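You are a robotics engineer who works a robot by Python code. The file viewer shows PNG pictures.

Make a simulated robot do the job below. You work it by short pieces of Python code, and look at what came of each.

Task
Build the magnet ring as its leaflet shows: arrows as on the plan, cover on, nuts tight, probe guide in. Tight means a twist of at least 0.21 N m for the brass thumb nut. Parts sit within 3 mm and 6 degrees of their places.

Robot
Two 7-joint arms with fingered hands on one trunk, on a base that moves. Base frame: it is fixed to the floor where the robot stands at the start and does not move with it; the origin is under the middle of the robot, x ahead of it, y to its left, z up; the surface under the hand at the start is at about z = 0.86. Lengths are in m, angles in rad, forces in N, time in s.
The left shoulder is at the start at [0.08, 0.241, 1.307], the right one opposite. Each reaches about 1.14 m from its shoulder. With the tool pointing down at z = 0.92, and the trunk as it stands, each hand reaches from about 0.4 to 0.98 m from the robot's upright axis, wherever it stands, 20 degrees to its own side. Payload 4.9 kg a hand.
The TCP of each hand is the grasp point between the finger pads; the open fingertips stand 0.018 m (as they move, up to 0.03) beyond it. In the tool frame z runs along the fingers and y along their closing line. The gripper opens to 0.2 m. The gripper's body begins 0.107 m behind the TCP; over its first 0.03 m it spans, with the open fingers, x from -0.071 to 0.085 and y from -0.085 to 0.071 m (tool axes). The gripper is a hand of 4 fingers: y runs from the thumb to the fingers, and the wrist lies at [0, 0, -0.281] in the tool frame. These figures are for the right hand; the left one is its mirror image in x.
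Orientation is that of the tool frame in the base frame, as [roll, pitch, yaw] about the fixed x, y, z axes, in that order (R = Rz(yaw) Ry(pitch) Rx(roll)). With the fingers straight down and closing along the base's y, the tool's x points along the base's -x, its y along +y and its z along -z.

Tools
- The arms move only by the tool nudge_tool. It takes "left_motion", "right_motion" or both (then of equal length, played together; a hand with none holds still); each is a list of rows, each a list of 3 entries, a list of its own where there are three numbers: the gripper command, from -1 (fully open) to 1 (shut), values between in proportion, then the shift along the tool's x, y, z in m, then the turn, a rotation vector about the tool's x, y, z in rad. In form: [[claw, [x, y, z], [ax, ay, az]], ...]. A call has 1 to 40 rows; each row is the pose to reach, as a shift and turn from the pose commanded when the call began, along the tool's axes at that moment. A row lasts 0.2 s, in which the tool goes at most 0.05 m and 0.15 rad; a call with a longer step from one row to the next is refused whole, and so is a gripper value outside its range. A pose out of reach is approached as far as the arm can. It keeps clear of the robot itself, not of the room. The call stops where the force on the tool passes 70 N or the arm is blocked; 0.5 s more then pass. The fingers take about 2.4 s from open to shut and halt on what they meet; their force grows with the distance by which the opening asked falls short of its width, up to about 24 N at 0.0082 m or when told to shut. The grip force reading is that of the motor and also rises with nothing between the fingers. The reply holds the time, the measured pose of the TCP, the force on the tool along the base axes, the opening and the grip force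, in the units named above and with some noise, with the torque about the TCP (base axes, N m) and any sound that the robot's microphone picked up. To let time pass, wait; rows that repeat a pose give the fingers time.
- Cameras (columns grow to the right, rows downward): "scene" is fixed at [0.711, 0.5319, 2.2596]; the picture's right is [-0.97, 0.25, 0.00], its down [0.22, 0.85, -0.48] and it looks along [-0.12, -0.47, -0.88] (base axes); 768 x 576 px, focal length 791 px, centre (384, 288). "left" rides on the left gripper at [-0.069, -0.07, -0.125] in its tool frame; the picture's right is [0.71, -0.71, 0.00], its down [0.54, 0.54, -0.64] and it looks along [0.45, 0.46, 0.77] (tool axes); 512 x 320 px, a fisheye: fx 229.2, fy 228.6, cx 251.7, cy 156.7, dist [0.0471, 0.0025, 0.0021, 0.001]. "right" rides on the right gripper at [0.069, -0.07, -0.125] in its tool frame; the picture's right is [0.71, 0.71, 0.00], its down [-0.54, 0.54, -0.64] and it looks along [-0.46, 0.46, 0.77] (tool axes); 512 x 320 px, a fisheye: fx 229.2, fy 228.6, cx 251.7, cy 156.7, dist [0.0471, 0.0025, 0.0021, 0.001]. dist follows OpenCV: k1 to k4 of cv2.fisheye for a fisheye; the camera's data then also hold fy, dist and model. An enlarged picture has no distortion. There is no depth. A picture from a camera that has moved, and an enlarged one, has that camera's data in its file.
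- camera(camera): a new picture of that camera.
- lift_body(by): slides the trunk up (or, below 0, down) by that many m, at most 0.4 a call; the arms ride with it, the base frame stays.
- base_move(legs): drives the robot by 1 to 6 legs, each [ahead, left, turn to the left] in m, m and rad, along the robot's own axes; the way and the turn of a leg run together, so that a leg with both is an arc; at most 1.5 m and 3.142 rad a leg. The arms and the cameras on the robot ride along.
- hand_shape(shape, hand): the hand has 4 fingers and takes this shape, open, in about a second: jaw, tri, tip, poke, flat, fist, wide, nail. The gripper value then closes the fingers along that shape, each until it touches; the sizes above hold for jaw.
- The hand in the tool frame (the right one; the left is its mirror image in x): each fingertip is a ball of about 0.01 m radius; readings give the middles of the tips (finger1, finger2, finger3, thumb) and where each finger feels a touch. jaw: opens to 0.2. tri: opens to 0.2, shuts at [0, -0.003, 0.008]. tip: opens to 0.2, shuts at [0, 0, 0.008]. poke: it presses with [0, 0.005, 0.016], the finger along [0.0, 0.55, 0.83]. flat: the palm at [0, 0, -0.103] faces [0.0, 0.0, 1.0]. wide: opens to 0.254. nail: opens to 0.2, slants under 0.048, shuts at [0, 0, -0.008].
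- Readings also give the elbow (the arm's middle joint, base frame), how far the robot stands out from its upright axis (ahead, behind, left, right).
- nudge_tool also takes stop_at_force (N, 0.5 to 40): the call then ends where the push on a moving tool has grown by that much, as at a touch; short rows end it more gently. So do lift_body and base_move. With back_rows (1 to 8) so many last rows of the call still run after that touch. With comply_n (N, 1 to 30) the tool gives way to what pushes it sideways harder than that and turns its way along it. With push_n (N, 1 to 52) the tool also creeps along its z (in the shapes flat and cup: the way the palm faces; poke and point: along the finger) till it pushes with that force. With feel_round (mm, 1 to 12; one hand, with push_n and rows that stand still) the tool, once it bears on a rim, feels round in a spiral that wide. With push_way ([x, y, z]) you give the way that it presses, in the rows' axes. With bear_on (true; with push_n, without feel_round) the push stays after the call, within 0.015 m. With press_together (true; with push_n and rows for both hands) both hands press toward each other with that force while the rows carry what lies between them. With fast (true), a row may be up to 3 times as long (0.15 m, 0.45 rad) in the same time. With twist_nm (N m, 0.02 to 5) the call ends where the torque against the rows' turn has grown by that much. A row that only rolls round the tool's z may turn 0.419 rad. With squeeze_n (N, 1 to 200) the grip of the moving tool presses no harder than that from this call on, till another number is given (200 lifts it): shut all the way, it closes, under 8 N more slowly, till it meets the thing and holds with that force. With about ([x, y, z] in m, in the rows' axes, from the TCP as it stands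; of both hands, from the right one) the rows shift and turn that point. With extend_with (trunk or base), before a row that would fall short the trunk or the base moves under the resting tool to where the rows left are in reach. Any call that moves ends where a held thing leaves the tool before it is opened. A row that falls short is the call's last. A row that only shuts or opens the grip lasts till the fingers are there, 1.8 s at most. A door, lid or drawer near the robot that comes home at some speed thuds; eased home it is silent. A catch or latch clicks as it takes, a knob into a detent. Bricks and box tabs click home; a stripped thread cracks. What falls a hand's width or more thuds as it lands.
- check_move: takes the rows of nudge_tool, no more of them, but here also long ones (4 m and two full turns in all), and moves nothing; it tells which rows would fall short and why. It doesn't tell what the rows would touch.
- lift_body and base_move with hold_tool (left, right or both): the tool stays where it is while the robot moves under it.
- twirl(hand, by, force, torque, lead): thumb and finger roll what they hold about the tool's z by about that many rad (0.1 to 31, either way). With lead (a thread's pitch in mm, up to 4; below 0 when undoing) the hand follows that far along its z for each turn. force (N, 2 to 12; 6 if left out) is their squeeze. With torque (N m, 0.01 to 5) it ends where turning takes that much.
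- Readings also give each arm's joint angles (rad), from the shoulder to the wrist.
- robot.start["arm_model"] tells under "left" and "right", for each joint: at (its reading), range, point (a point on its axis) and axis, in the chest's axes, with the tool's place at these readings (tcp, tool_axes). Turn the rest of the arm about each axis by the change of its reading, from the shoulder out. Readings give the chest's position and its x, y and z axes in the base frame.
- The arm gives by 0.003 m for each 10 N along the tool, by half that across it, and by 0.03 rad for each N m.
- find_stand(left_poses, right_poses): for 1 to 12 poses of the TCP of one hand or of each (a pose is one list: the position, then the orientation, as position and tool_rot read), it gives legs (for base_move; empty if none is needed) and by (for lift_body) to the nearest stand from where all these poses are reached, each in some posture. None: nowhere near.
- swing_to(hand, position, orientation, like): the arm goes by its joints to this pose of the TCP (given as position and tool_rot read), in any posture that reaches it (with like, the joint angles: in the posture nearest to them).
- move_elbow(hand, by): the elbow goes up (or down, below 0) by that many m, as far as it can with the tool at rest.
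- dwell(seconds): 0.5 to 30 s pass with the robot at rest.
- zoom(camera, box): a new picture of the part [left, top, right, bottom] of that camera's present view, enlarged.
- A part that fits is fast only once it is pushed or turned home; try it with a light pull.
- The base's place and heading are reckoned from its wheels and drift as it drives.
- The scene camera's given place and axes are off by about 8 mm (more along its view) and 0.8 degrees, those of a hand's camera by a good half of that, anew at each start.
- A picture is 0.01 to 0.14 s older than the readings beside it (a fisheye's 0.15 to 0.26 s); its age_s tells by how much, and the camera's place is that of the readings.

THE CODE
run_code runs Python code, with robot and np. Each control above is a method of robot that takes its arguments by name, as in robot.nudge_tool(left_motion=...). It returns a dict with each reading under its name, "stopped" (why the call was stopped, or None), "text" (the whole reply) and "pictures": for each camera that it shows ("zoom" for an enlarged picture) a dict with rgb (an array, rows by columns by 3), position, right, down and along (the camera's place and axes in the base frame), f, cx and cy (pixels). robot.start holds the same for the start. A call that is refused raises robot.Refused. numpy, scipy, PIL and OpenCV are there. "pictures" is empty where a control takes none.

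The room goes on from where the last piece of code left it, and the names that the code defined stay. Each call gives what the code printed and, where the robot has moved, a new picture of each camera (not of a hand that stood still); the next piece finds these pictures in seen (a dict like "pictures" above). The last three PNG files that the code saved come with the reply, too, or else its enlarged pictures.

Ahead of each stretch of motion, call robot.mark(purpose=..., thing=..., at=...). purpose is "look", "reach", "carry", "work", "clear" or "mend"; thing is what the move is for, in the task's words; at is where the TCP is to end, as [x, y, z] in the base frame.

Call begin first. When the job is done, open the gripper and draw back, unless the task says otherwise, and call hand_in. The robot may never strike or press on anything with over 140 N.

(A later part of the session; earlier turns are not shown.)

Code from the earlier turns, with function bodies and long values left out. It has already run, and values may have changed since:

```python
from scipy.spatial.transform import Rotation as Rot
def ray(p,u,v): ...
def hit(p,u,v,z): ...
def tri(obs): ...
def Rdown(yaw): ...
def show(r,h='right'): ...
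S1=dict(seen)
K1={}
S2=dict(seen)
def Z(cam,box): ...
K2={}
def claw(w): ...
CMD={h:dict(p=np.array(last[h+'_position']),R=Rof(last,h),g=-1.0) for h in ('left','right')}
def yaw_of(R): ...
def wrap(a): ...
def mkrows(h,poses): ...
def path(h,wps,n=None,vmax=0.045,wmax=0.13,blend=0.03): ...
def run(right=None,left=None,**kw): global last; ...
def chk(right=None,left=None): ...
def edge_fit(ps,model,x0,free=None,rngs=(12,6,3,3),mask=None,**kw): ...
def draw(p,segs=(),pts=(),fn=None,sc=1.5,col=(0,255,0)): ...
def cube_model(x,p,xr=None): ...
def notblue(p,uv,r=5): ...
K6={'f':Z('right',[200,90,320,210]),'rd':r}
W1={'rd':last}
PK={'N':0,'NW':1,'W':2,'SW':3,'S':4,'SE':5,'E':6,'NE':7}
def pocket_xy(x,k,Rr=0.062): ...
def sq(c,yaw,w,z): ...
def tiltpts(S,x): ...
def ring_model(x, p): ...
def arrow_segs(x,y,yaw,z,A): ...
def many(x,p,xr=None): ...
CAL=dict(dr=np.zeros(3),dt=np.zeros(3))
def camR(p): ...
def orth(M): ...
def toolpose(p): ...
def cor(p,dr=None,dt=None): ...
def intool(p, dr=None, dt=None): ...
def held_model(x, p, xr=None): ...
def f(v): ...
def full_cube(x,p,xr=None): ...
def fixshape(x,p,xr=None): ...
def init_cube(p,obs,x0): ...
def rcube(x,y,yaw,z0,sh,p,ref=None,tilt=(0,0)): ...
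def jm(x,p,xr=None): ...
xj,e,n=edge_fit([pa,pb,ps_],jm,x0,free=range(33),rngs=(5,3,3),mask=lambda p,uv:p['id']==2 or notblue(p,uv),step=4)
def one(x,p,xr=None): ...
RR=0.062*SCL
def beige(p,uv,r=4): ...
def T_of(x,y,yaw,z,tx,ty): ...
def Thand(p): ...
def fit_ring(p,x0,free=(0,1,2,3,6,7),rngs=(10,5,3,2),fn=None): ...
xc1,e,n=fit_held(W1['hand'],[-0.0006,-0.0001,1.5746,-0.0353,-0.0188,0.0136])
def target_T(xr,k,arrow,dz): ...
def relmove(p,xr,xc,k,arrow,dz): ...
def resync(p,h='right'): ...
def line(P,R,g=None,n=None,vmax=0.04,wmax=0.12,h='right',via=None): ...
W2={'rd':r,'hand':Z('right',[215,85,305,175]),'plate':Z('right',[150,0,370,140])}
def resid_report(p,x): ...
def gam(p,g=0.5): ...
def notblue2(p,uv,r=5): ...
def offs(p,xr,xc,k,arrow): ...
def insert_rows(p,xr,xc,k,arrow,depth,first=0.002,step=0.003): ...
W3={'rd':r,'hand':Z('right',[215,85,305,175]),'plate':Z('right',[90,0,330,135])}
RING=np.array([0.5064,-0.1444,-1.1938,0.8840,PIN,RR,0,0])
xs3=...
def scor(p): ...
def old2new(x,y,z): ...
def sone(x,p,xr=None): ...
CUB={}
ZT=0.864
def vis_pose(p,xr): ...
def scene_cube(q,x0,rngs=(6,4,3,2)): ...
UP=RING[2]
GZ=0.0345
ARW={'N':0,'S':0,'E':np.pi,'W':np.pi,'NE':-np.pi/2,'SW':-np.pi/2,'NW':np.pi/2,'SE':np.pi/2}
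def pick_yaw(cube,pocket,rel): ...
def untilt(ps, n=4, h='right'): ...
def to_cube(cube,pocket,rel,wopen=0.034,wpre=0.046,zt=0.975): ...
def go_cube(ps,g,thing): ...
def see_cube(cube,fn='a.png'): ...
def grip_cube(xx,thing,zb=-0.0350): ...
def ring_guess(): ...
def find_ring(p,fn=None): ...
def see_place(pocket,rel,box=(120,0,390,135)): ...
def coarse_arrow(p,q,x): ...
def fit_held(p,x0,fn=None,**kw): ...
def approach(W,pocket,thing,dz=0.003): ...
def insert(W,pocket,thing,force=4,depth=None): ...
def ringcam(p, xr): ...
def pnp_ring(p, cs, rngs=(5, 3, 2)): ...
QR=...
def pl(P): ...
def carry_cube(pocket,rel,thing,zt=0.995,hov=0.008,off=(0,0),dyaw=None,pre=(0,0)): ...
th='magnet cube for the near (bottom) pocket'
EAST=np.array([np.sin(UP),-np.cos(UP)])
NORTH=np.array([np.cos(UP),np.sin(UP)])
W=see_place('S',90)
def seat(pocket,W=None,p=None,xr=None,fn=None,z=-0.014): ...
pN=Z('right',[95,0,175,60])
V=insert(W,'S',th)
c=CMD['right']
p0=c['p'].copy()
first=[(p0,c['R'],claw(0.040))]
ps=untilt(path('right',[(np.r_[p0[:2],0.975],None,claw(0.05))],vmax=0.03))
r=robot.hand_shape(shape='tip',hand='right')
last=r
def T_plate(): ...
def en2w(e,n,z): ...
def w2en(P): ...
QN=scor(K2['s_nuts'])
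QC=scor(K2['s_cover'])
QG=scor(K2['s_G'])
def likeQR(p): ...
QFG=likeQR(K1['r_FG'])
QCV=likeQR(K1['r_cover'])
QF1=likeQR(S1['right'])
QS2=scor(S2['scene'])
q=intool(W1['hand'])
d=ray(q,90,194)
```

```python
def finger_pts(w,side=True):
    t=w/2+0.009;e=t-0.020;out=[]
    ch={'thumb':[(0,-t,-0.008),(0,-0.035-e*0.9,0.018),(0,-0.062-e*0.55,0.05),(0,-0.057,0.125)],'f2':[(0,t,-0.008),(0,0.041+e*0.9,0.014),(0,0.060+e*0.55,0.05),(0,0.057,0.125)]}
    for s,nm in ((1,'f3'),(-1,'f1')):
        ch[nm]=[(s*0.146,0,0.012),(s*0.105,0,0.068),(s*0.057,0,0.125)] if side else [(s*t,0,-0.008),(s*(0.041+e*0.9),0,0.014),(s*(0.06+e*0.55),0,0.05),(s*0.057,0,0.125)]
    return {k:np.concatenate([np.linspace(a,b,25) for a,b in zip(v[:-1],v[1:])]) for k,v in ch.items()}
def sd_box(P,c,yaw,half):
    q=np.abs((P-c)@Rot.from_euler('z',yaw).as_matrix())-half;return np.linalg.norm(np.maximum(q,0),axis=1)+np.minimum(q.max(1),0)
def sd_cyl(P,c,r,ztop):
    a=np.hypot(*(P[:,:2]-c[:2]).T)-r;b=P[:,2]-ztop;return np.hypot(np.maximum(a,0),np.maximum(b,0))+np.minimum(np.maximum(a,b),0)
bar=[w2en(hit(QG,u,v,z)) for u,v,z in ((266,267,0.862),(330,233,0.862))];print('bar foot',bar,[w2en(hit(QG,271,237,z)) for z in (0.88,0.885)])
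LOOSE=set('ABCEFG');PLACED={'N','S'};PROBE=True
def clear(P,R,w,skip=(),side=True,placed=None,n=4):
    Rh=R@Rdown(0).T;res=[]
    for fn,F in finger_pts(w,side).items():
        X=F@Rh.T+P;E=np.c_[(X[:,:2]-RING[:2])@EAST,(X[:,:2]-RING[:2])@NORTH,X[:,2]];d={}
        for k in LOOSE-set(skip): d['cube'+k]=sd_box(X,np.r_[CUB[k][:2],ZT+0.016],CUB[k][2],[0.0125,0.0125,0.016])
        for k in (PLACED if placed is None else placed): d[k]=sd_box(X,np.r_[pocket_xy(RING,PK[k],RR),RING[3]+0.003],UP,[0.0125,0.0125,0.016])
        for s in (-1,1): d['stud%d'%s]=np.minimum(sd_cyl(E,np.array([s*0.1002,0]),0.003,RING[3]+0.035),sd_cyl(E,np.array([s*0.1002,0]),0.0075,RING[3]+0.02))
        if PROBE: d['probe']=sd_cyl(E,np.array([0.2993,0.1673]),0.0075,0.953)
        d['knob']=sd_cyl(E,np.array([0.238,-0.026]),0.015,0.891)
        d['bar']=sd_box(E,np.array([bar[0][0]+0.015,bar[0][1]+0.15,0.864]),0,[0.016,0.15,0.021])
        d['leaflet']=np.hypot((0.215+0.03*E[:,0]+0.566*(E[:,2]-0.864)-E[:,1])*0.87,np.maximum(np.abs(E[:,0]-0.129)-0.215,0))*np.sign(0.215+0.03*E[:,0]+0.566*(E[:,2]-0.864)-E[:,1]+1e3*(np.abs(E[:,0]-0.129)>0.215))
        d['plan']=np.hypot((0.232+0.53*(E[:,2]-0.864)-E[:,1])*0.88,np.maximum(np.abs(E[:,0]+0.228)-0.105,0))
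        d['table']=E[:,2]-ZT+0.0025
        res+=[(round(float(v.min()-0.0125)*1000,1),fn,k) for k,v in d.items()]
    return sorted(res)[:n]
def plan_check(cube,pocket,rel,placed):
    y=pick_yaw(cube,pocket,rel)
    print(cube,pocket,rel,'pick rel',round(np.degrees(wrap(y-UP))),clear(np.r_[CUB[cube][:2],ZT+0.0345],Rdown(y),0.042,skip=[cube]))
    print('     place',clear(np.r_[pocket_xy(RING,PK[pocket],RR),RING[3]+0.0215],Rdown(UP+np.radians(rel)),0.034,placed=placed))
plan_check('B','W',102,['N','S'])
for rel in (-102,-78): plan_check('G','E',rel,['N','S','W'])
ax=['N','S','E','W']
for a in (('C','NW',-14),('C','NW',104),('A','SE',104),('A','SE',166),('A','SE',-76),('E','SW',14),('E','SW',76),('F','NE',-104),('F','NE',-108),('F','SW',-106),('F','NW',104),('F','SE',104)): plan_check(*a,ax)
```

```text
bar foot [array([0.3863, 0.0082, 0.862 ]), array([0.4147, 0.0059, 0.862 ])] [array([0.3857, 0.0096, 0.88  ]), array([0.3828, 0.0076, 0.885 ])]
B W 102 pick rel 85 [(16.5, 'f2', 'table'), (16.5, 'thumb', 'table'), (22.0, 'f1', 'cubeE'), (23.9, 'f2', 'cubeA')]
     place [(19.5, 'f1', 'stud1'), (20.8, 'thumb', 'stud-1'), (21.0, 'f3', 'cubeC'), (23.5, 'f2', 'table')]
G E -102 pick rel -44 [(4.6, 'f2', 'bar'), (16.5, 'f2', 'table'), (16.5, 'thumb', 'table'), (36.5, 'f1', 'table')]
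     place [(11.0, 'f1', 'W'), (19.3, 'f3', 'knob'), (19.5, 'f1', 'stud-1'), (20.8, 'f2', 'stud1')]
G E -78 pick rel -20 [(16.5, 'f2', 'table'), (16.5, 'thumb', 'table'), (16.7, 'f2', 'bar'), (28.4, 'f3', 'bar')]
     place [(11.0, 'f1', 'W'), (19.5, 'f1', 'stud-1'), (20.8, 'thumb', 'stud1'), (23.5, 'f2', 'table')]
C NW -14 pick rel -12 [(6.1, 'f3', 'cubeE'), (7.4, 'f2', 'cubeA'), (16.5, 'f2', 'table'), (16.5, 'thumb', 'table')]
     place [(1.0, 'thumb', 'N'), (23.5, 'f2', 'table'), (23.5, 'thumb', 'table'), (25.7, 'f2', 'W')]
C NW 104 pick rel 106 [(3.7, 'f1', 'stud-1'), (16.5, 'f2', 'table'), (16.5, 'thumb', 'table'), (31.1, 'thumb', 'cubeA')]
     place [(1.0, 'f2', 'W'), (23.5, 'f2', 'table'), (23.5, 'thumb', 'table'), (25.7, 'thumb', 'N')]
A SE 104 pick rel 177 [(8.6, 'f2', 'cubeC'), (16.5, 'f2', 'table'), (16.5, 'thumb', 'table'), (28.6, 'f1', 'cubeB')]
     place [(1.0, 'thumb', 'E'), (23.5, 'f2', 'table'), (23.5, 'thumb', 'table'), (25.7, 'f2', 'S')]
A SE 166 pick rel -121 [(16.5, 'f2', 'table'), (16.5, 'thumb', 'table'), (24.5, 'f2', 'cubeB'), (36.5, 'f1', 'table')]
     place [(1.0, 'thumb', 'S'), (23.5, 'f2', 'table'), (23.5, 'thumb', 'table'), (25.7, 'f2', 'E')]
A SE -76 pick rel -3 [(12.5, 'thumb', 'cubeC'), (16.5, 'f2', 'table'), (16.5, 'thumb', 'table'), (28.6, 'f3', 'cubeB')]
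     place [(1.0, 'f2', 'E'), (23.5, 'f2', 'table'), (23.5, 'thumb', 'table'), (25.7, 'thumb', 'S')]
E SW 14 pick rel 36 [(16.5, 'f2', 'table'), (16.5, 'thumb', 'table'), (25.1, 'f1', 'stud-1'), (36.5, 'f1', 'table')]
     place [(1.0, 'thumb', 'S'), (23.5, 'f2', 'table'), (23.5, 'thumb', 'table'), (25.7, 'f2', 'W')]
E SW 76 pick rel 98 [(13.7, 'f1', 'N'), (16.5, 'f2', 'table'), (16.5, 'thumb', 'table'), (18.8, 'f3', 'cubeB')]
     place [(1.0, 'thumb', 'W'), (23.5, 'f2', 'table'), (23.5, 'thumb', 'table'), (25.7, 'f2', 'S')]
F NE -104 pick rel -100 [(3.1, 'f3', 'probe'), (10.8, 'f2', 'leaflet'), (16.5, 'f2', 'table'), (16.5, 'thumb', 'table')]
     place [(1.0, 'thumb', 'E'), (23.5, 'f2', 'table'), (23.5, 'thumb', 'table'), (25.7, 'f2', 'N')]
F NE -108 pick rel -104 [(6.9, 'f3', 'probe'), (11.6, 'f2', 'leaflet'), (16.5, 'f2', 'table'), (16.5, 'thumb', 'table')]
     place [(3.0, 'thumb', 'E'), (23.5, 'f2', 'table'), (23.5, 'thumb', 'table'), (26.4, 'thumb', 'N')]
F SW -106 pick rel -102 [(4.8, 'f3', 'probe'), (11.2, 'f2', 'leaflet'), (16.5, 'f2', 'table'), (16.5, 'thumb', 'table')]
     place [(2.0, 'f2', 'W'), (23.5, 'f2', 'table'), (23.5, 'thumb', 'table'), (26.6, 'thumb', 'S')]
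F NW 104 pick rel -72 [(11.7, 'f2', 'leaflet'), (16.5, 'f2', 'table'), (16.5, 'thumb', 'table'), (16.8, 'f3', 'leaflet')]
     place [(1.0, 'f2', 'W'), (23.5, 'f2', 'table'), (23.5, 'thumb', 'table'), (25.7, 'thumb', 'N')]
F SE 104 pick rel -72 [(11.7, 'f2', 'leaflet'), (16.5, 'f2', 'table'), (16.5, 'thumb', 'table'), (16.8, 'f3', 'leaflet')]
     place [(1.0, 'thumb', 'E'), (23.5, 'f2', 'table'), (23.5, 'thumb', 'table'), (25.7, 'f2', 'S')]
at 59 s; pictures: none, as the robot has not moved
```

```python
def fly_cube(cube,pocket,rel,wpre=0.044,zt=0.975,release=None,dyaw=None,zg=None):
    c=CMD['right'];p0=c['p'].copy();x=CUB[cube];y=pick_yaw(cube,pocket,rel);g=np.r_[x[:2],ZT+GZ+0.0005 if zg is None else zg];y0=yaw_of(c['R'])
    dy=wrap(y-y0) if dyaw is None else dyaw;first=[];wps=[]
    if release is not None:
        first=[(p0,c['R'],claw(release))];c['g']=claw(release);wps=[(np.r_[p0[:2],zt-0.015],None,None)]
    wps+=[(np.r_[p0[:2]*0.75+g[:2]*0.25,zt],y0+0.25*dy,None if release is not None else c['g']*0.65+claw(wpre)*0.35),(np.r_[p0[:2]*0.2+g[:2]*0.8,zt],y0+0.8*dy,claw(wpre)),(np.r_[g[:2],zt-0.02],y,None),(g,None,None)]
    ps=untilt(path('right',wps,blend=0.015,vmax=0.042,wmax=0.14),n=6);ps.append(ps[-1])
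    ps=first+ps
    worst=min((clear(p,R,(1-gg)*0.1,skip=[cube],placed=PLACED-{JUST},n=1)[0] for p,R,gg in ps));print('rows',len(ps),'least clearance',worst)
    return ps,g
def see_cube(cube,fn='a.png'):
    p=Z('right',[215,85,305,175]);x=CUB[cube]
    c=CMD['right'];Rh=c['R']@Rdown(0).T;b=Rh.T@(np.r_[x[:2],ZT]-c['p']);yw=wrap(x[2]-yaw_of(c['R']))
    q=gam(intool(p));x0=coarse_arrow(p,q,[b[0],b[1],yw,b[2]])
    def am(x,p): return one(x,p)[-7:]
    x0,e,n=edge_fit(q,am,x0,free=[0,1,2,3],rngs=(8,4,3),mask=notblue2,step=3)
    xx,e,n=edge_fit(q,one,x0,free=[0,1,2,3],rngs=(10,5,3),mask=notblue2,step=3,trim=0.05,thr=2.5)
    draw(q,one(xx,q),fn=fn);print('expected',b.round(4),round(yw,3),'seen',xx,e,n);return xx,yw
JUST=None
ps,g=fly_cube('B','W',102)
go_cube(ps,g,'magnet cube for the left pocket')
xx,yw=see_cube('B')
```

```text
rows 13 least clearance (17.0, 'f2', 'table')
t 62.1 stopped None
  position [0.7895, -0.0949, 0.8984]
  tool_rot [3.137, 0.003, -2.849]
  force [0.3, -0.6, -0.5]
  moment [0.04, -0.03, 0.0]
  width 0.0494
  grip_force 6.3
  fingertips [[0.1454, -0.0001, -0.0123], [-0.0003, 0.0292, 0.0063], [-0.1457, -0.0003, -0.0131], [0.0002, -0.0348, 0.0066]]
  joint angles [-0.194, 1.37, -1.957, 1.169, 1.527, -1.134, -1.663]
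expected [ 0.     0.    -0.035] 1.361 seen [-0.0064 -0.0017  1.3598 -0.0357  0.      0.    ] 0.18746454899615844 425
at 62 s; pictures: scene, right, a.png
```

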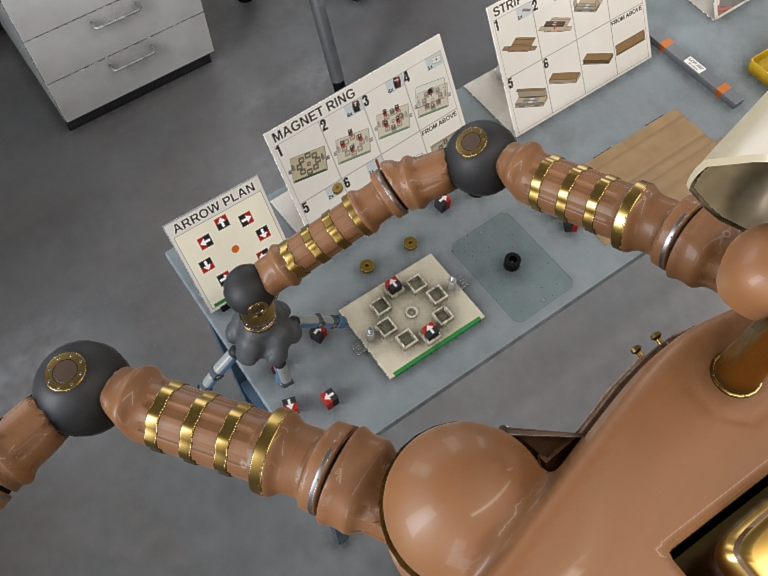

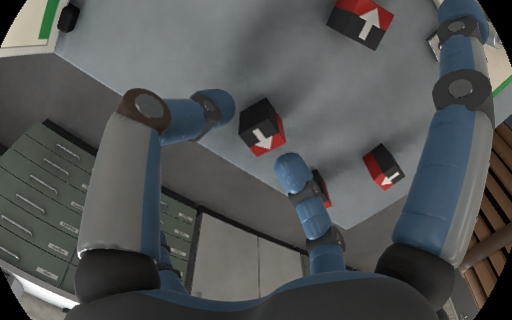

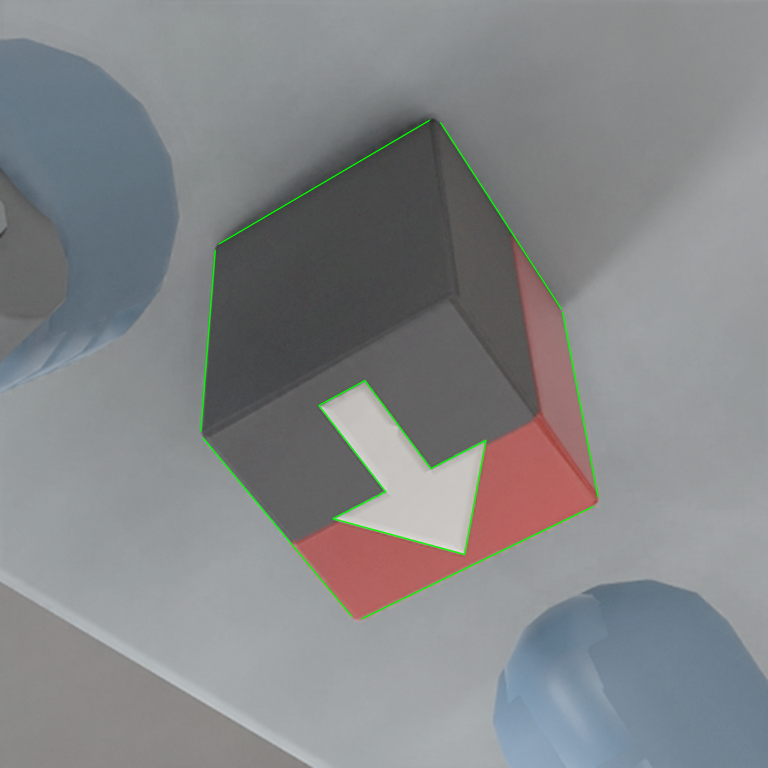

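```python
SCL=1.0;OLD=1.0135
SH=xj[:9].copy();RR=0.062;PIN=0.0263/OLD;RING[4]=PIN;RING[5]=RR;PH=0.013
SHS=SH.copy();SHS[4:]+=np.array([-1,-1,1.7,1,2.2])*xj[32]
CAL['dt']=np.array([-0.0023,-0.0026,0.0021])
cc=xs3[[0,1,3]];TS=T_of(*RING[:4],0,0)@np.linalg.inv(T_of(cc[0],cc[1],xs3[2],cc[2],xs3[6],xs3[7]))
for k in CUB: CUB[k][:2]=RING[:2]+(CUB[k][:2]-RING[:2])/OLD
print(fit_ring(W1['plate'],RING,rngs=(12,8,5,3))[0],fit_ring(W2['plate2'],RING,rngs=(8,5,3))[0],fit_ring(W3['plate'],RING,rngs=(8,5,3))[0],find_ring(V['plate'])[0],find_ring(W['plate'])[0])
print(fit_held(W1['hand'],xc1))
import inspect
xx,yw=see_cube('B')
def grip_cube(xx,yw,thing,zb=-0.0355,sq=15,wmid=0.033):
    c=CMD['right'];Rh=c['R']@Rdown(0).T
    dy=wrap(xx[2]-yw);P=c['p']+Rh@np.array([xx[0],xx[1],xx[3]-zb]);R=Rot.from_euler('z',dy).as_matrix()@c['R']
    robot.mark(purpose='reach',thing=thing,at=P.tolist())
    r=run(right=[((P+c['p'])/2,R,c['g']),(P,R,claw(wmid)),(P,R,claw(wmid)),(P,R,1.0),(P,R,1.0)],squeeze_n=sq)
    print('grip',r['t'],r['stopped'],r['right_width'],r['right_grip_force'],r['right_force'],r.get('right_touch'),r['right_fingertips'])
    t=r.get('right_touch') or [None]*4
    return t[1] is not None and t[3] is not None and 0.018<r['right_width']<0.028 and r['right_grip_force']>0.6*sq
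th='magnet cube for the left pocket'
ok=grip_cube(xx,yw,th);print(ok)
pg=Z('right',[215,85,305,175]);print(fit_held(pg,[0,0,yw,-0.0355,0,0],fn='b.png'))
```

```text
[ 0.5064 -0.1453 -1.1937  0.884   0.0259  0.062  -0.0004  0.0002] [ 0.5065 -0.1458 -1.1933  0.885   0.0259  0.062  -0.0089 -0.0051] [ 0.5071 -0.1445 -1.1945  0.8845  0.0259  0.062   0.001   0.0019] [ 0.5056 -0.1425 -1.1939  0.884   0.0259  0.062   0.002  -0.0018] [ 0.5065 -0.1434 -1.1933  0.8829  0.0259  0.062   0.0027 -0.002 ]
(array([-0.0006, -0.0001,  1.5747, -0.0353, -0.0182,  0.0131]), 0.07763955987928906, 198)
expected [-0.0038  0.0004 -0.035 ] 1.361 seen [-0.0064 -0.0017  1.3596 -0.0357  0.      0.    ] 0.18290694597081808 421
grip 64.5 None 0.0231 14.9 [0.0, -0.1, 0.2] [None, [0.0012, 0.0129, 0.0076], None, [-0.0011, -0.0128, 0.0063]] [[0.126, 0.0004, 0.0016], [0.0015, 0.0193, 0.0069], [-0.1266, -0.0003, 0.0009], [-0.0001, -0.0198, 0.0063]]
True
(array([-0.0004, -0.0009,  1.4463, -0.0337, -0.0069,  0.012 ]), 0.2359791613797451, 319)
at 65 s; pictures: scene, right, a.png, b.png
```

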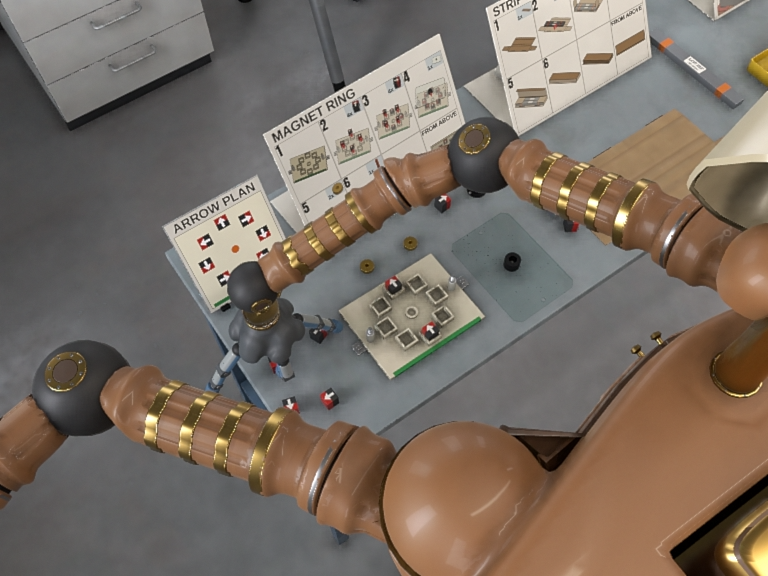

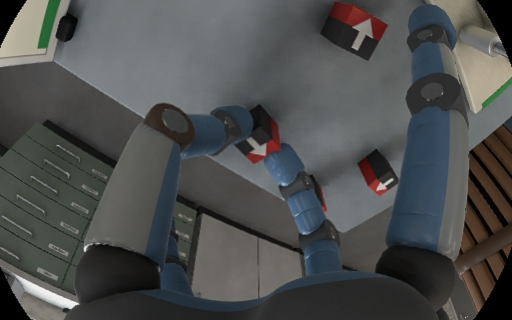

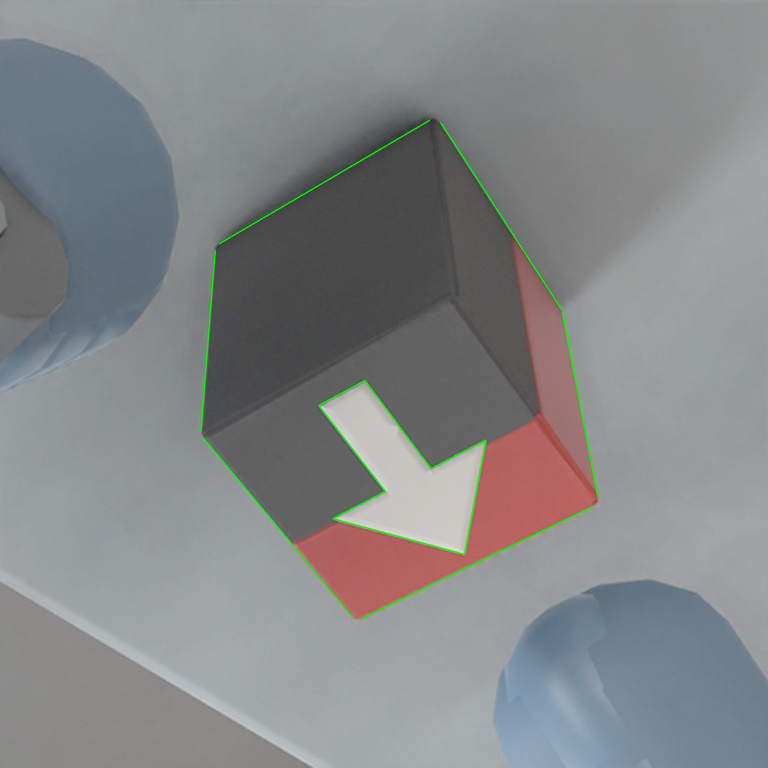

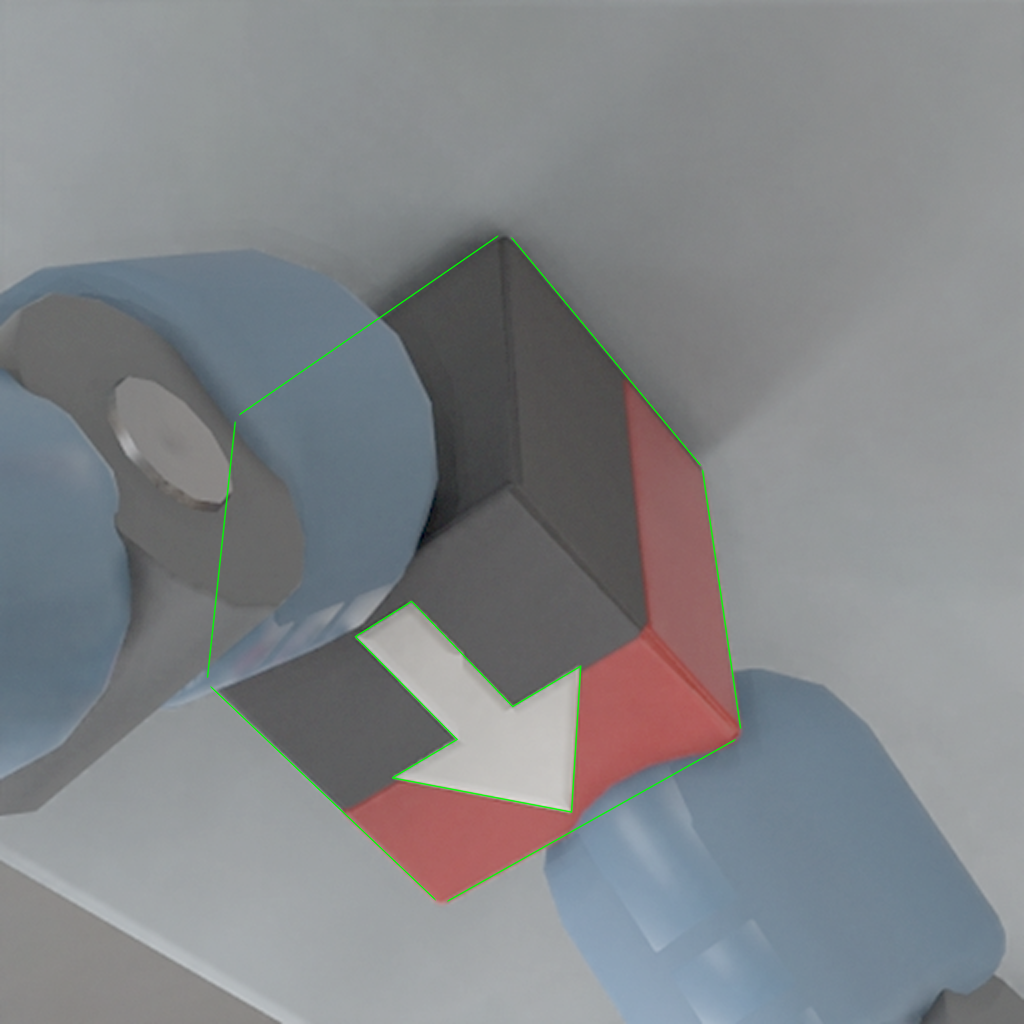

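```python
c=CMD['right'];print(chk(right=[(c['p'],c['R'],1.0)]),c['p'])
pg=Z('right',[215,85,305,175]);print(fit_held(pg,[0,0,1.44,-0.0345,0,0]))
Z('scene',[190,280,370,415]);
```

```text
every row is in reach
right fingertips at the last pose, as now bent (base frame): [[0.663, -0.134, 0.896], [0.777, -0.08, 0.892], [0.905, -0.062, 0.898], [0.789, -0.117, 0.891]] [ 0.7831 -0.0991  0.8988]
(array([-0.0004, -0.0008,  1.4461, -0.0338, -0.0057,  0.0125]), 0.21260479850516503, 319)
at 65 s; pictures: scene, 123_zoom.png, 124_zoom.png
```

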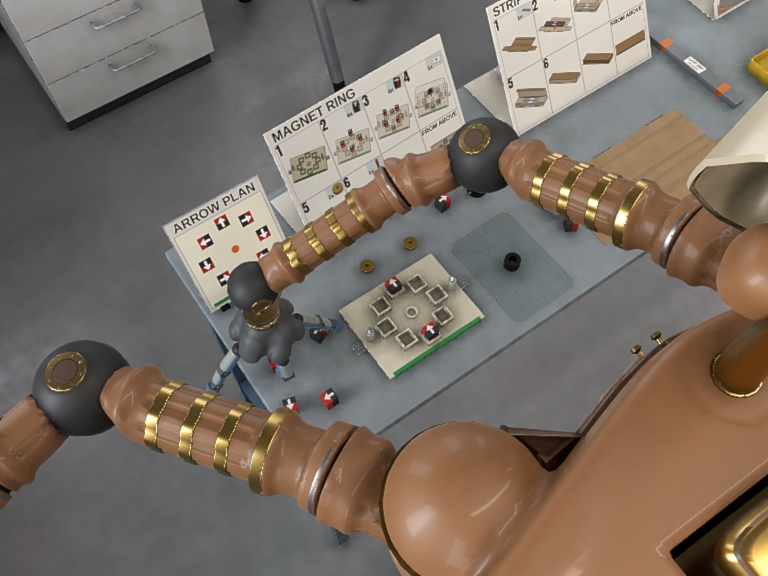

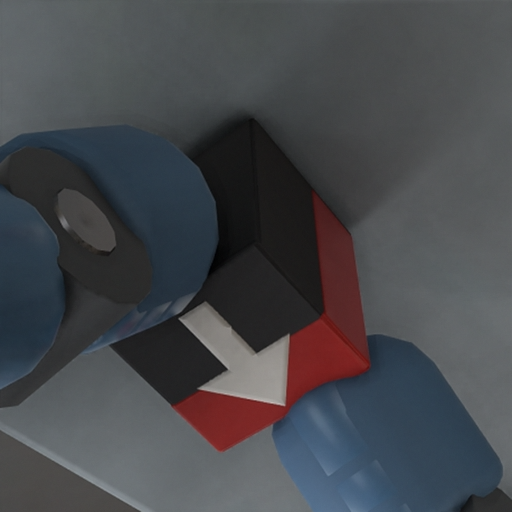

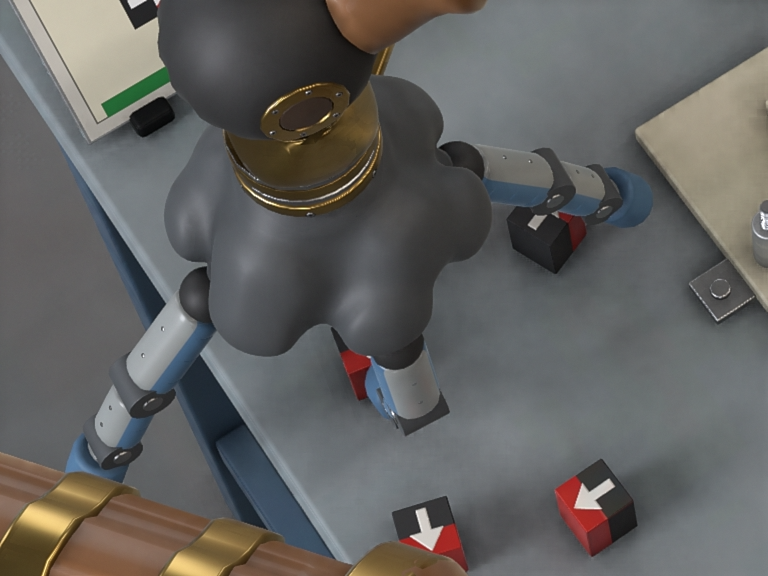

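```python
SQ=15
def finger_pts(w,side=True):
    t=w/2+0.009;e=t-0.020;s_=SQ/15 if w<0.026 else 0
    ch={'thumb':[(0,-t,-0.007),(0,-0.035-e*0.9,0.018),(0,-0.062-e*0.55,0.05),(0,-0.057,0.125)],'f2':[(0,t,-0.007),(0,0.041+e*0.9,0.014),(0,0.060+e*0.55,0.05),(0,0.057,0.125)]}
    for s,nm in ((1,'f3'),(-1,'f1')):
        ch[nm]=[(s*(0.146-0.02*s_),0,0.012-0.0135*s_),(s*(0.105-0.01*s_),0,0.068-0.007*s_),(s*0.057,0,0.125)] if side else [(s*t,0,-0.008),(s*(0.041+e*0.9),0,0.014),(s*(0.06+e*0.55),0,0.05),(s*0.057,0,0.125)]
    return {k:np.concatenate([np.linspace(a,b,25) for a,b in zip(v[:-1],v[1:])]) for k,v in ch.items()}
def clear(P,R,w,skip=(),side=True,placed=None,n=4):
    Rh=R@Rdown(0).T;res=[]
    for fn,F in finger_pts(w,side).items():
        X=F@Rh.T+P;E=np.c_[(X[:,:2]-RING[:2])@EAST,(X[:,:2]-RING[:2])@NORTH,X[:,2]];d={}
        for k in LOOSE-set(skip): d['cube'+k]=sd_box(X,np.r_[CUB[k][:2],ZT+0.016],CUB[k][2],[0.0124,0.0124,0.016])
        for k in (PLACED if placed is None else placed): d[k]=sd_box(X,np.r_[pocket_xy(RING,PK[k],RR),RING[3]+0.0027],UP,[0.0124,0.0124,0.0157])
        for s in (-1,1): d['stud%d'%s]=np.minimum(sd_cyl(E,np.array([s*0.099,0]),0.003,RING[3]+0.035),sd_cyl(E,np.array([s*0.099,0]),0.0075,RING[3]+0.02))
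        if PROBE: d['probe']=sd_cyl(E,np.array([0.2953,0.165]),0.0075,0.953)
        d['knob']=sd_cyl(E,np.array([0.235,-0.026]),0.015,0.891)
        d['bar']=sd_box(E,np.array([0.395,0.157,0.864]),0,[0.016,0.15,0.018])
        lf=0.212+0.03*E[:,0]+0.566*(E[:,2]-0.864)-E[:,1];out=np.maximum(np.abs(E[:,0]-0.127)-0.212,0)
        d['leaflet']=np.where(out>0,np.hypot(lf*0.87,out),lf*0.87)
        d['plan']=np.hypot((0.229+0.53*(E[:,2]-0.864)-E[:,1])*0.88,np.maximum(np.abs(E[:,0]+0.225)-0.105,0))
        d['table']=E[:,2]-ZT+0.0025
        res+=[(round(float(v.min()-0.0125)*1000,1),fn,k) for k,v in d.items()]
    return sorted(res)[:n]
def carry2(pocket,xc,thing,zt=0.995,hov=0.008,dyaw=None,go=True):
    c=CMD['right'];p0=c['p'].copy();y0=yaw_of(c['R'])
    Tn=target_T(RING,PK[pocket],ARW[pocket],hov)@np.linalg.inv(T_of(*xc));g=Tn[:3,3];Rn=Tn[:3,:3]@Rdown(0);y=yaw_of(Rn);dy=wrap(y-y0) if dyaw is None else dyaw
    print('place rel',round(np.degrees(wrap(y-UP)),1),'clear',clear(g-[0,0,hov+PH],Rn,0.022),'opened',clear(g-[0,0,hov+PH],Rn,0.032,n=2))
    ps=path('right',[(np.r_[p0[:2],zt-0.025],None,None),(np.r_[p0[:2]*0.8+g[:2]*0.2,zt],y0+0.2*dy,None),(np.r_[p0[:2]*0.15+g[:2]*0.85,zt],y0+0.85*dy,None),(np.r_[g[:2],zt-0.02],y,None),(g,None,None)],blend=0.015,vmax=0.038,wmax=0.135)
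    t0=Rot.from_matrix(Rdown(y0).T@c['R']).as_rotvec();t1=Rot.from_matrix(Rdown(y).T@Rn).as_rotvec();n=len(ps)
    ps=[(p,R@Rot.from_rotvec(t0+(t1-t0)*np.clip((i-2)/(n-5),0,1)).as_matrix(),gg) for i,(p,R,gg) in enumerate(ps)];ps.append(ps[-1])
    print('rows',len(ps),'least',min(clear(p,R,0.022,n=1)[0] for p,R,gg in ps))
    if not go: return ps
    robot.mark(purpose='carry',thing=thing,at=(g-[0,0,hov+PH]).tolist())
    r=run(right=ps);show(r);print(r.get('right_touch'));return r
def see_place(pocket,xc0,box=(120,0,390,135)):
    W={'hand':Z('right',[215,85,305,175]),'plate':Z('right',box)}
    xr,e,n=find_ring(W['plate'],fn='a.png');print('ring',xr,e,n)
    xc,e,n=fit_held(W['hand'],xc0,fn='b.png');print('cube',xc,e,n)
    print('offset',offs(W['plate'],xr,xc,PK[pocket],ARW[pocket]));W['xr']=xr;W['xc']=xc;return W
LOOSE.discard('B');ACTIVE=[1,2,3,5,6,7]
xc=np.array([-0.0004,-0.0008,1.4461,-0.0338,-0.003,0.006])
carry2('W',xc,th)
W=see_place('W',xc)
```

```text
place rel 97.1 clear [(19.1, 'f1', 'stud1'), (19.3, 'thumb', 'stud-1'), (23.7, 'thumb', 'table'), (23.9, 'f2', 'table')] opened [(7.7, 'f1', 'stud1'), (21.4, 'thumb', 'stud-1')]
rows 14 least (5.7, 'f1', 'cubeE')
t 67.6 stopped None
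  position [0.565, -0.1195, 0.9276]
  tool_rot [3.128, 0.005, -2.639]
  force [-0.3, 0.4, -0.7]
  moment [-0.03, -0.04, 0.01]
  width 0.023
  grip_force 14.5
  fingertips [[0.1159, 0.0004, 0.006], [0.0004, 0.0183, 0.0077], [-0.1143, -0.0006, 0.0071], [-0.0001, -0.0198, 0.0063]]
  joint angles [0.293, 1.517, -2.1, 1.831, 1.374, -1.073, -1.686]
[None, [0.001, 0.0129, 0.0074], None, [-0.001, -0.0132, 0.0073]]
ring [ 0.5054 -0.1422 -1.1938  0.8848  0.0259  0.062   0.0013 -0.0022] 0.06914871322159692 202
cube [ 0.0001 -0.0007  1.4333 -0.0339 -0.0012  0.0096] 0.22605550516867406 323
offset (array([ 1.13, -1.59,  8.91]), array([ 0.0085, -0.0093, -0.0125]))
at 68 s; pictures: scene, right, a.png, b.png
```

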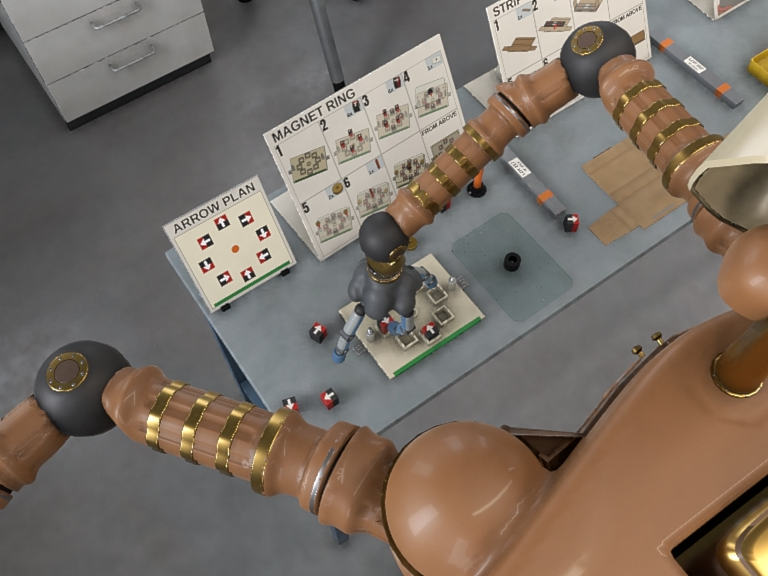

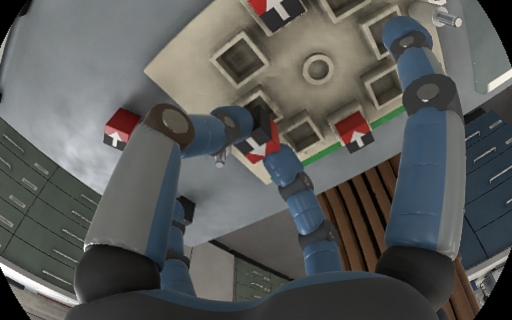

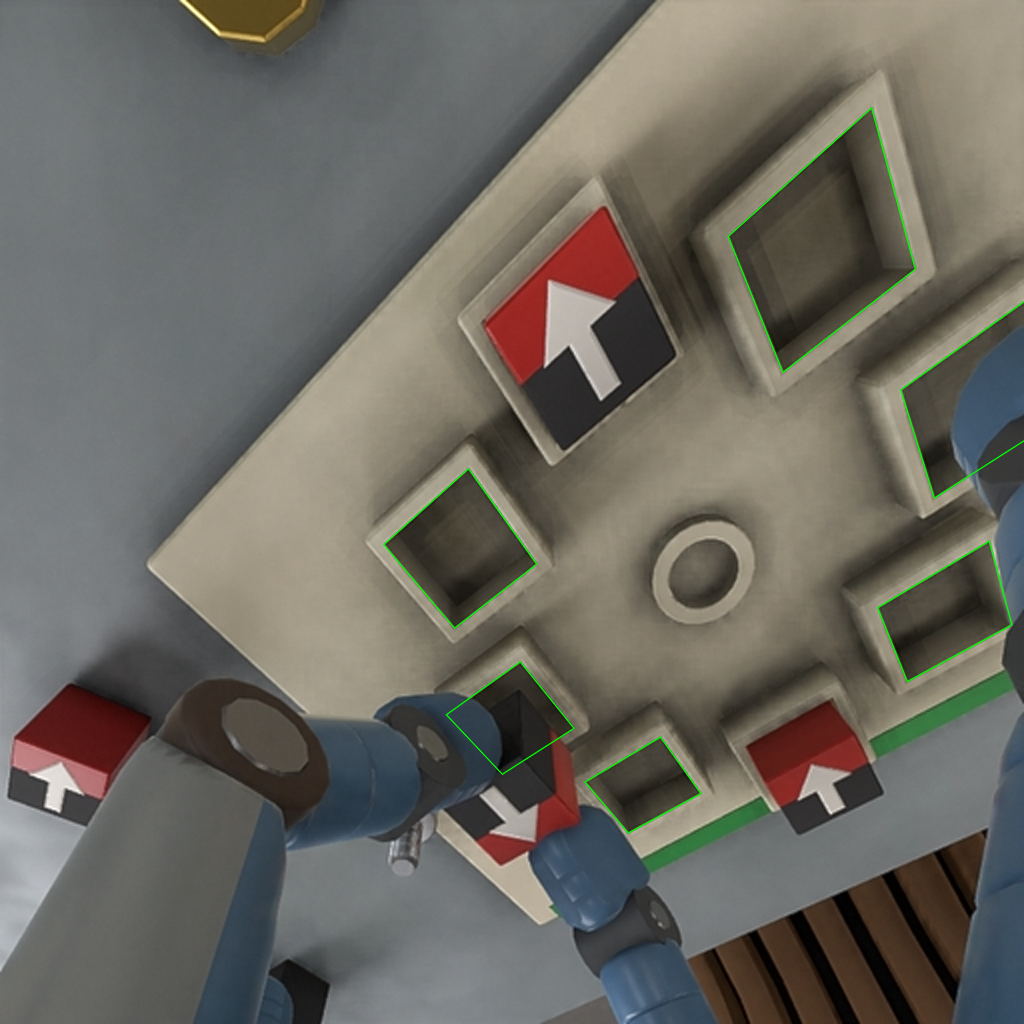

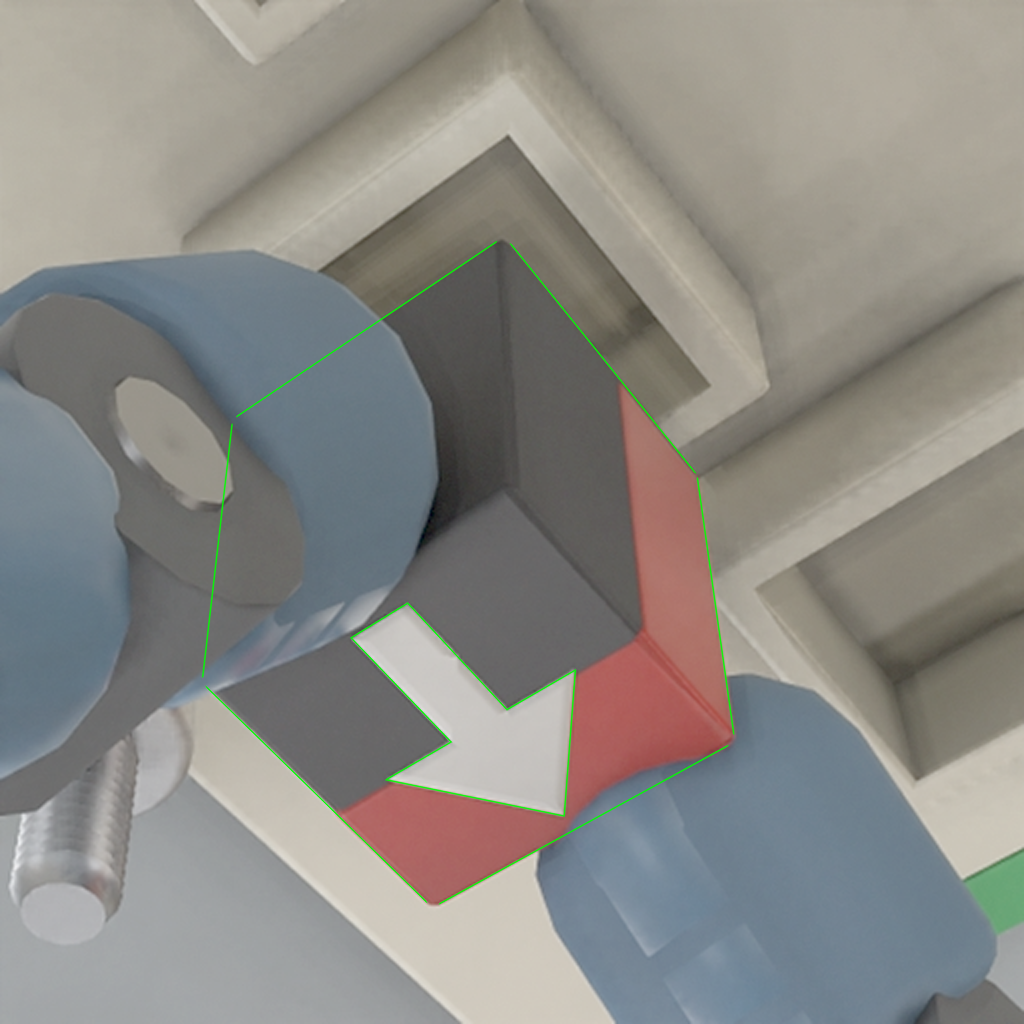

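```python
def insert(W,pocket,thing,force=4,depth=None):
    o,a=offs(W['plate'],W['xr'],W['xc'],PK[pocket],ARW[pocket]);h0=o[2]/1000
    ps=insert_rows(W['plate'],W['xr'],W['xc'],PK[pocket],ARW[pocket],(PH+0.001) if depth is None else depth,first=min(0.002,h0-0.0005))
    robot.mark(purpose='carry',thing=thing,at=ps[-1][0].tolist())
    r=run(right=ps,stop_at_force=force);show(r);print(r.get('right_touch'))
    return see_in(W,pocket)
def see_in(W,pocket):
    V={'hand':Z('right',[215,85,305,175]),'plate':Z('right',[120,0,390,135])}
    V['xr'],e,n=find_ring(V['plate'],fn='a.png');print('ring',V['xr'],e,n)
    q=gam(intool(V['hand']));x=coarse_arrow(V['hand'],q,W['xc']);x[4:]=W['xc'][4:]
    def am(x,p): return one(x,p)[-7:]
    V['xc'],e,n=edge_fit(q,am,x,free=[0,1,2],rngs=(8,4,3),mask=notblue2,step=3);print('cube',V['xc'],e,n)
    print('offset',offs(V['plate'],V['xr'],V['xc'],PK[pocket],ARW[pocket]))
    t,R=vis_pose(V['plate'],V['xr']);print('vis',t,'cmd',CMD['right']['p']);V['vis']=(t,R)
    draw(q,one(V['xc'],q),fn='b.png');return V
approach(W,'W',th,dz=0.0025);print(last['right_fingertips']);W=see_place('W',W['xc'])
o,a=offs(W['plate'],W['xr'],W['xc'],PK['W'],ARW['W'])
if np.abs(o[:2]).max()<1.2 and 0.8<o[2]<5 and np.abs(a).max()<0.03: V=insert(W,'W',th)
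```

```text
None [0.5631, -0.1209, 0.9204] [0.6, 0.3, -0.4]
[[0.1159, 0.0004, 0.006], [0.0004, 0.0183, 0.0077], [-0.1143, -0.0006, 0.0071], [-0.0001, -0.0198, 0.0063]]
ring [ 0.5045 -0.142  -1.1926  0.8842  0.0259  0.062   0.0017 -0.0023] 0.07798883484068297 174
cube [ 0.0011 -0.0004  1.4175 -0.0342  0.0031 -0.0092] 0.22117078700738374 315
offset (array([ 0.32, -1.65,  1.77]), array([-0.0202,  0.001 , -0.0138]))
at 69 s; pictures: scene, right, a.png, b.png
```

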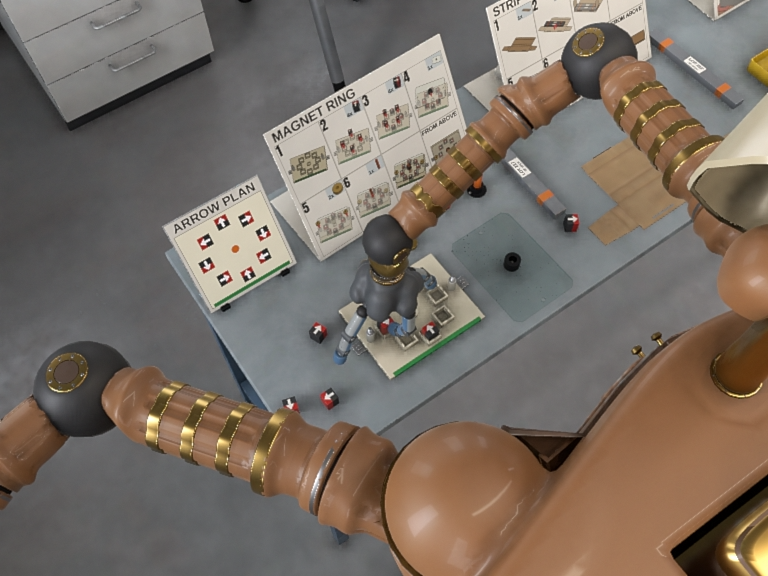

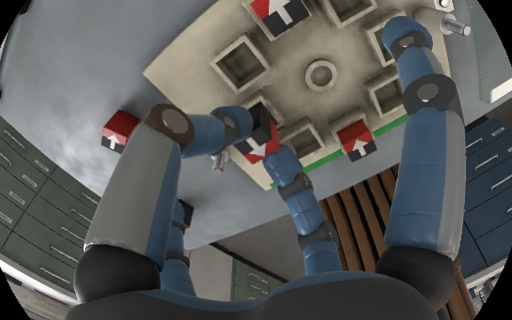

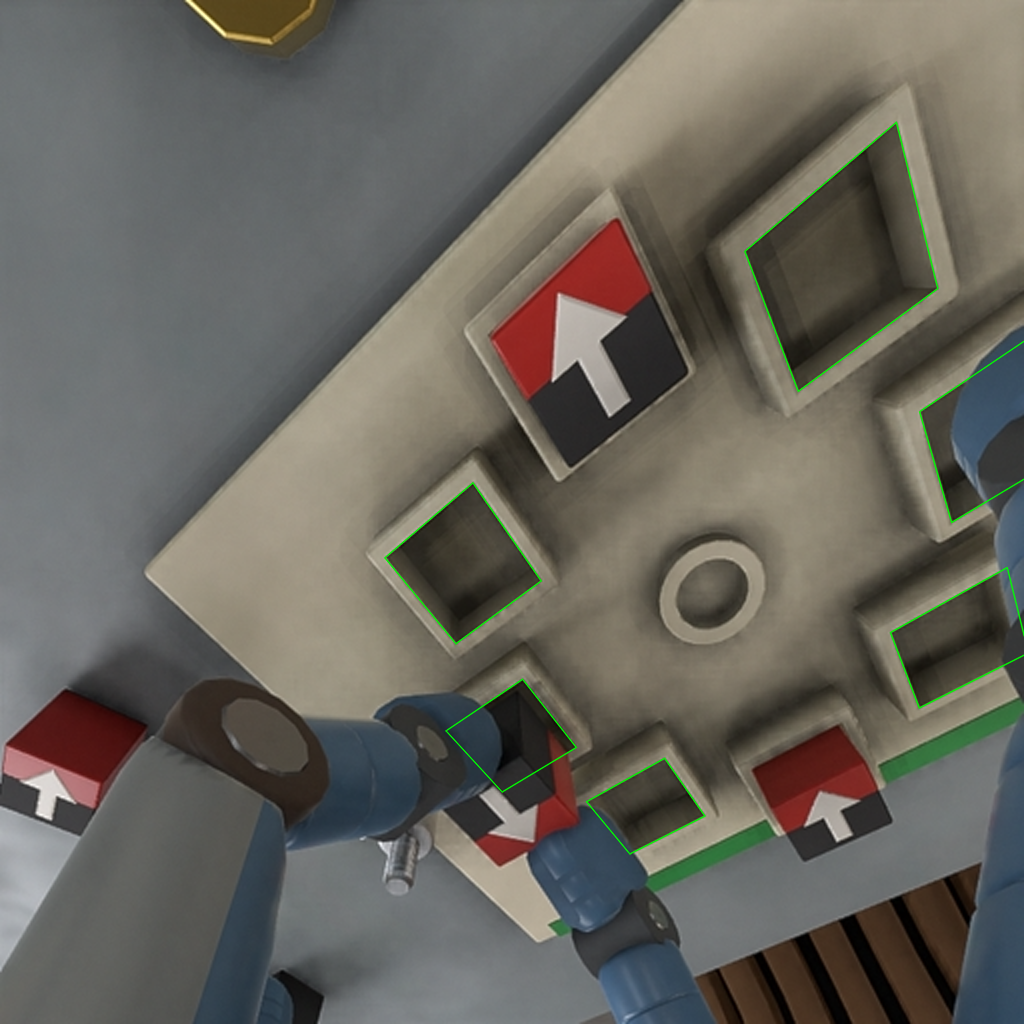

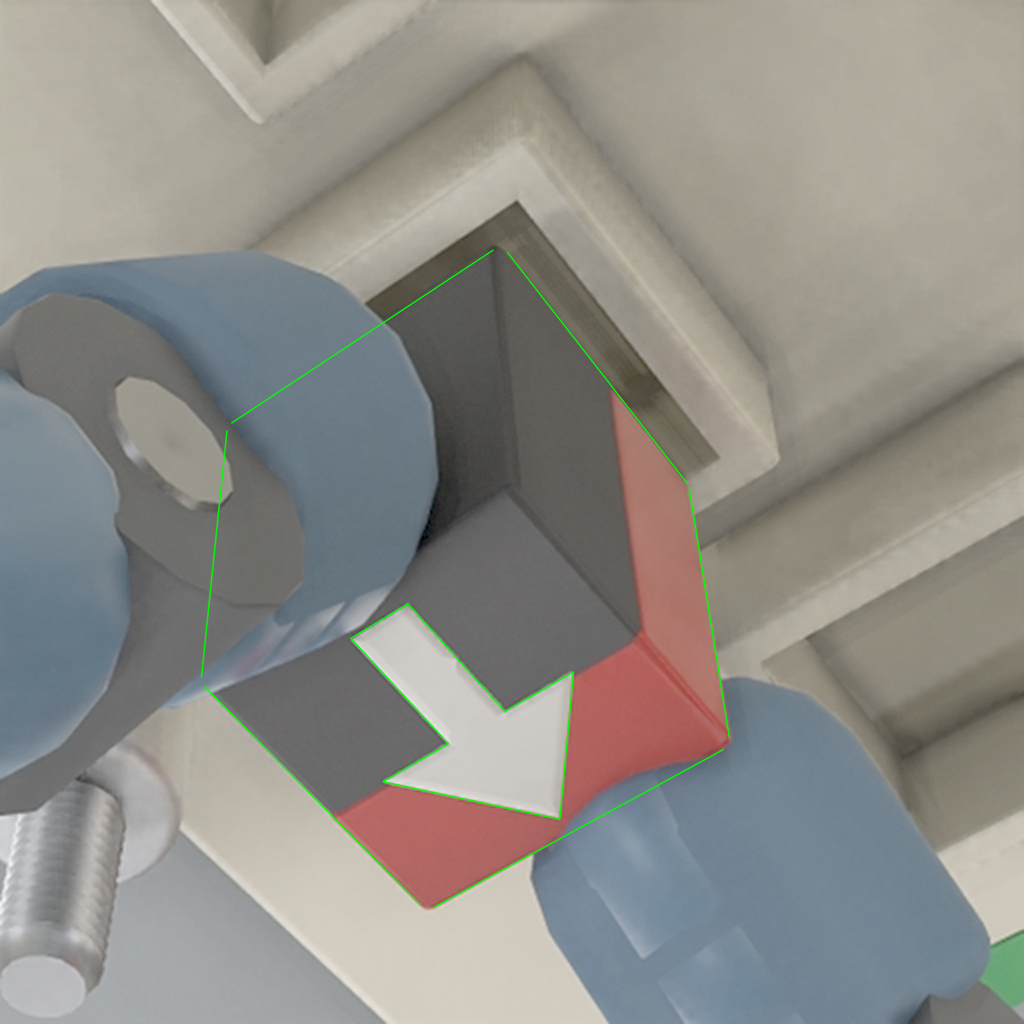

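```python
def settle(W,pocket,thing,dz=0.002):
    P,R,D=relmove(W['plate'],W['xr'],W['xc'],PK[pocket],ARW[pocket],dz)
    robot.mark(purpose='carry',thing=thing,at=(P-[0,0,dz+PH]).tolist())
    g=CMD['right']['g'];r=run(right=[(P,R,g),(P,R,g)]);print(r['stopped'],r['right_position'],r['right_force'])
settle(W,'W',th,dz=0.0018);W=see_place('W',W['xc'])
o,a=offs(W['plate'],W['xr'],W['xc'],PK['W'],ARW['W'])
if np.abs(o[:2]).max()<1.0 and 0.5<o[2]<5 and np.abs(a).max()<0.03: V=insert(W,'W',th)
```

```text
None [0.5632, -0.1218, 0.92] [0.1, 0.2, -0.2]
ring [ 0.5043 -0.1424 -1.1873  0.8844  0.0259  0.062  -0.0012  0.0067] 0.07328263638761709 183
cube [-0.0001 -0.0019  1.4126 -0.033  -0.0219  0.0115] 0.21045768500182255 318
offset (array([-2.41,  1.78,  2.94]), array([ 0.0085,  0.0249, -0.0069]))
at 69 s; pictures: scene, a.png, b.png
```

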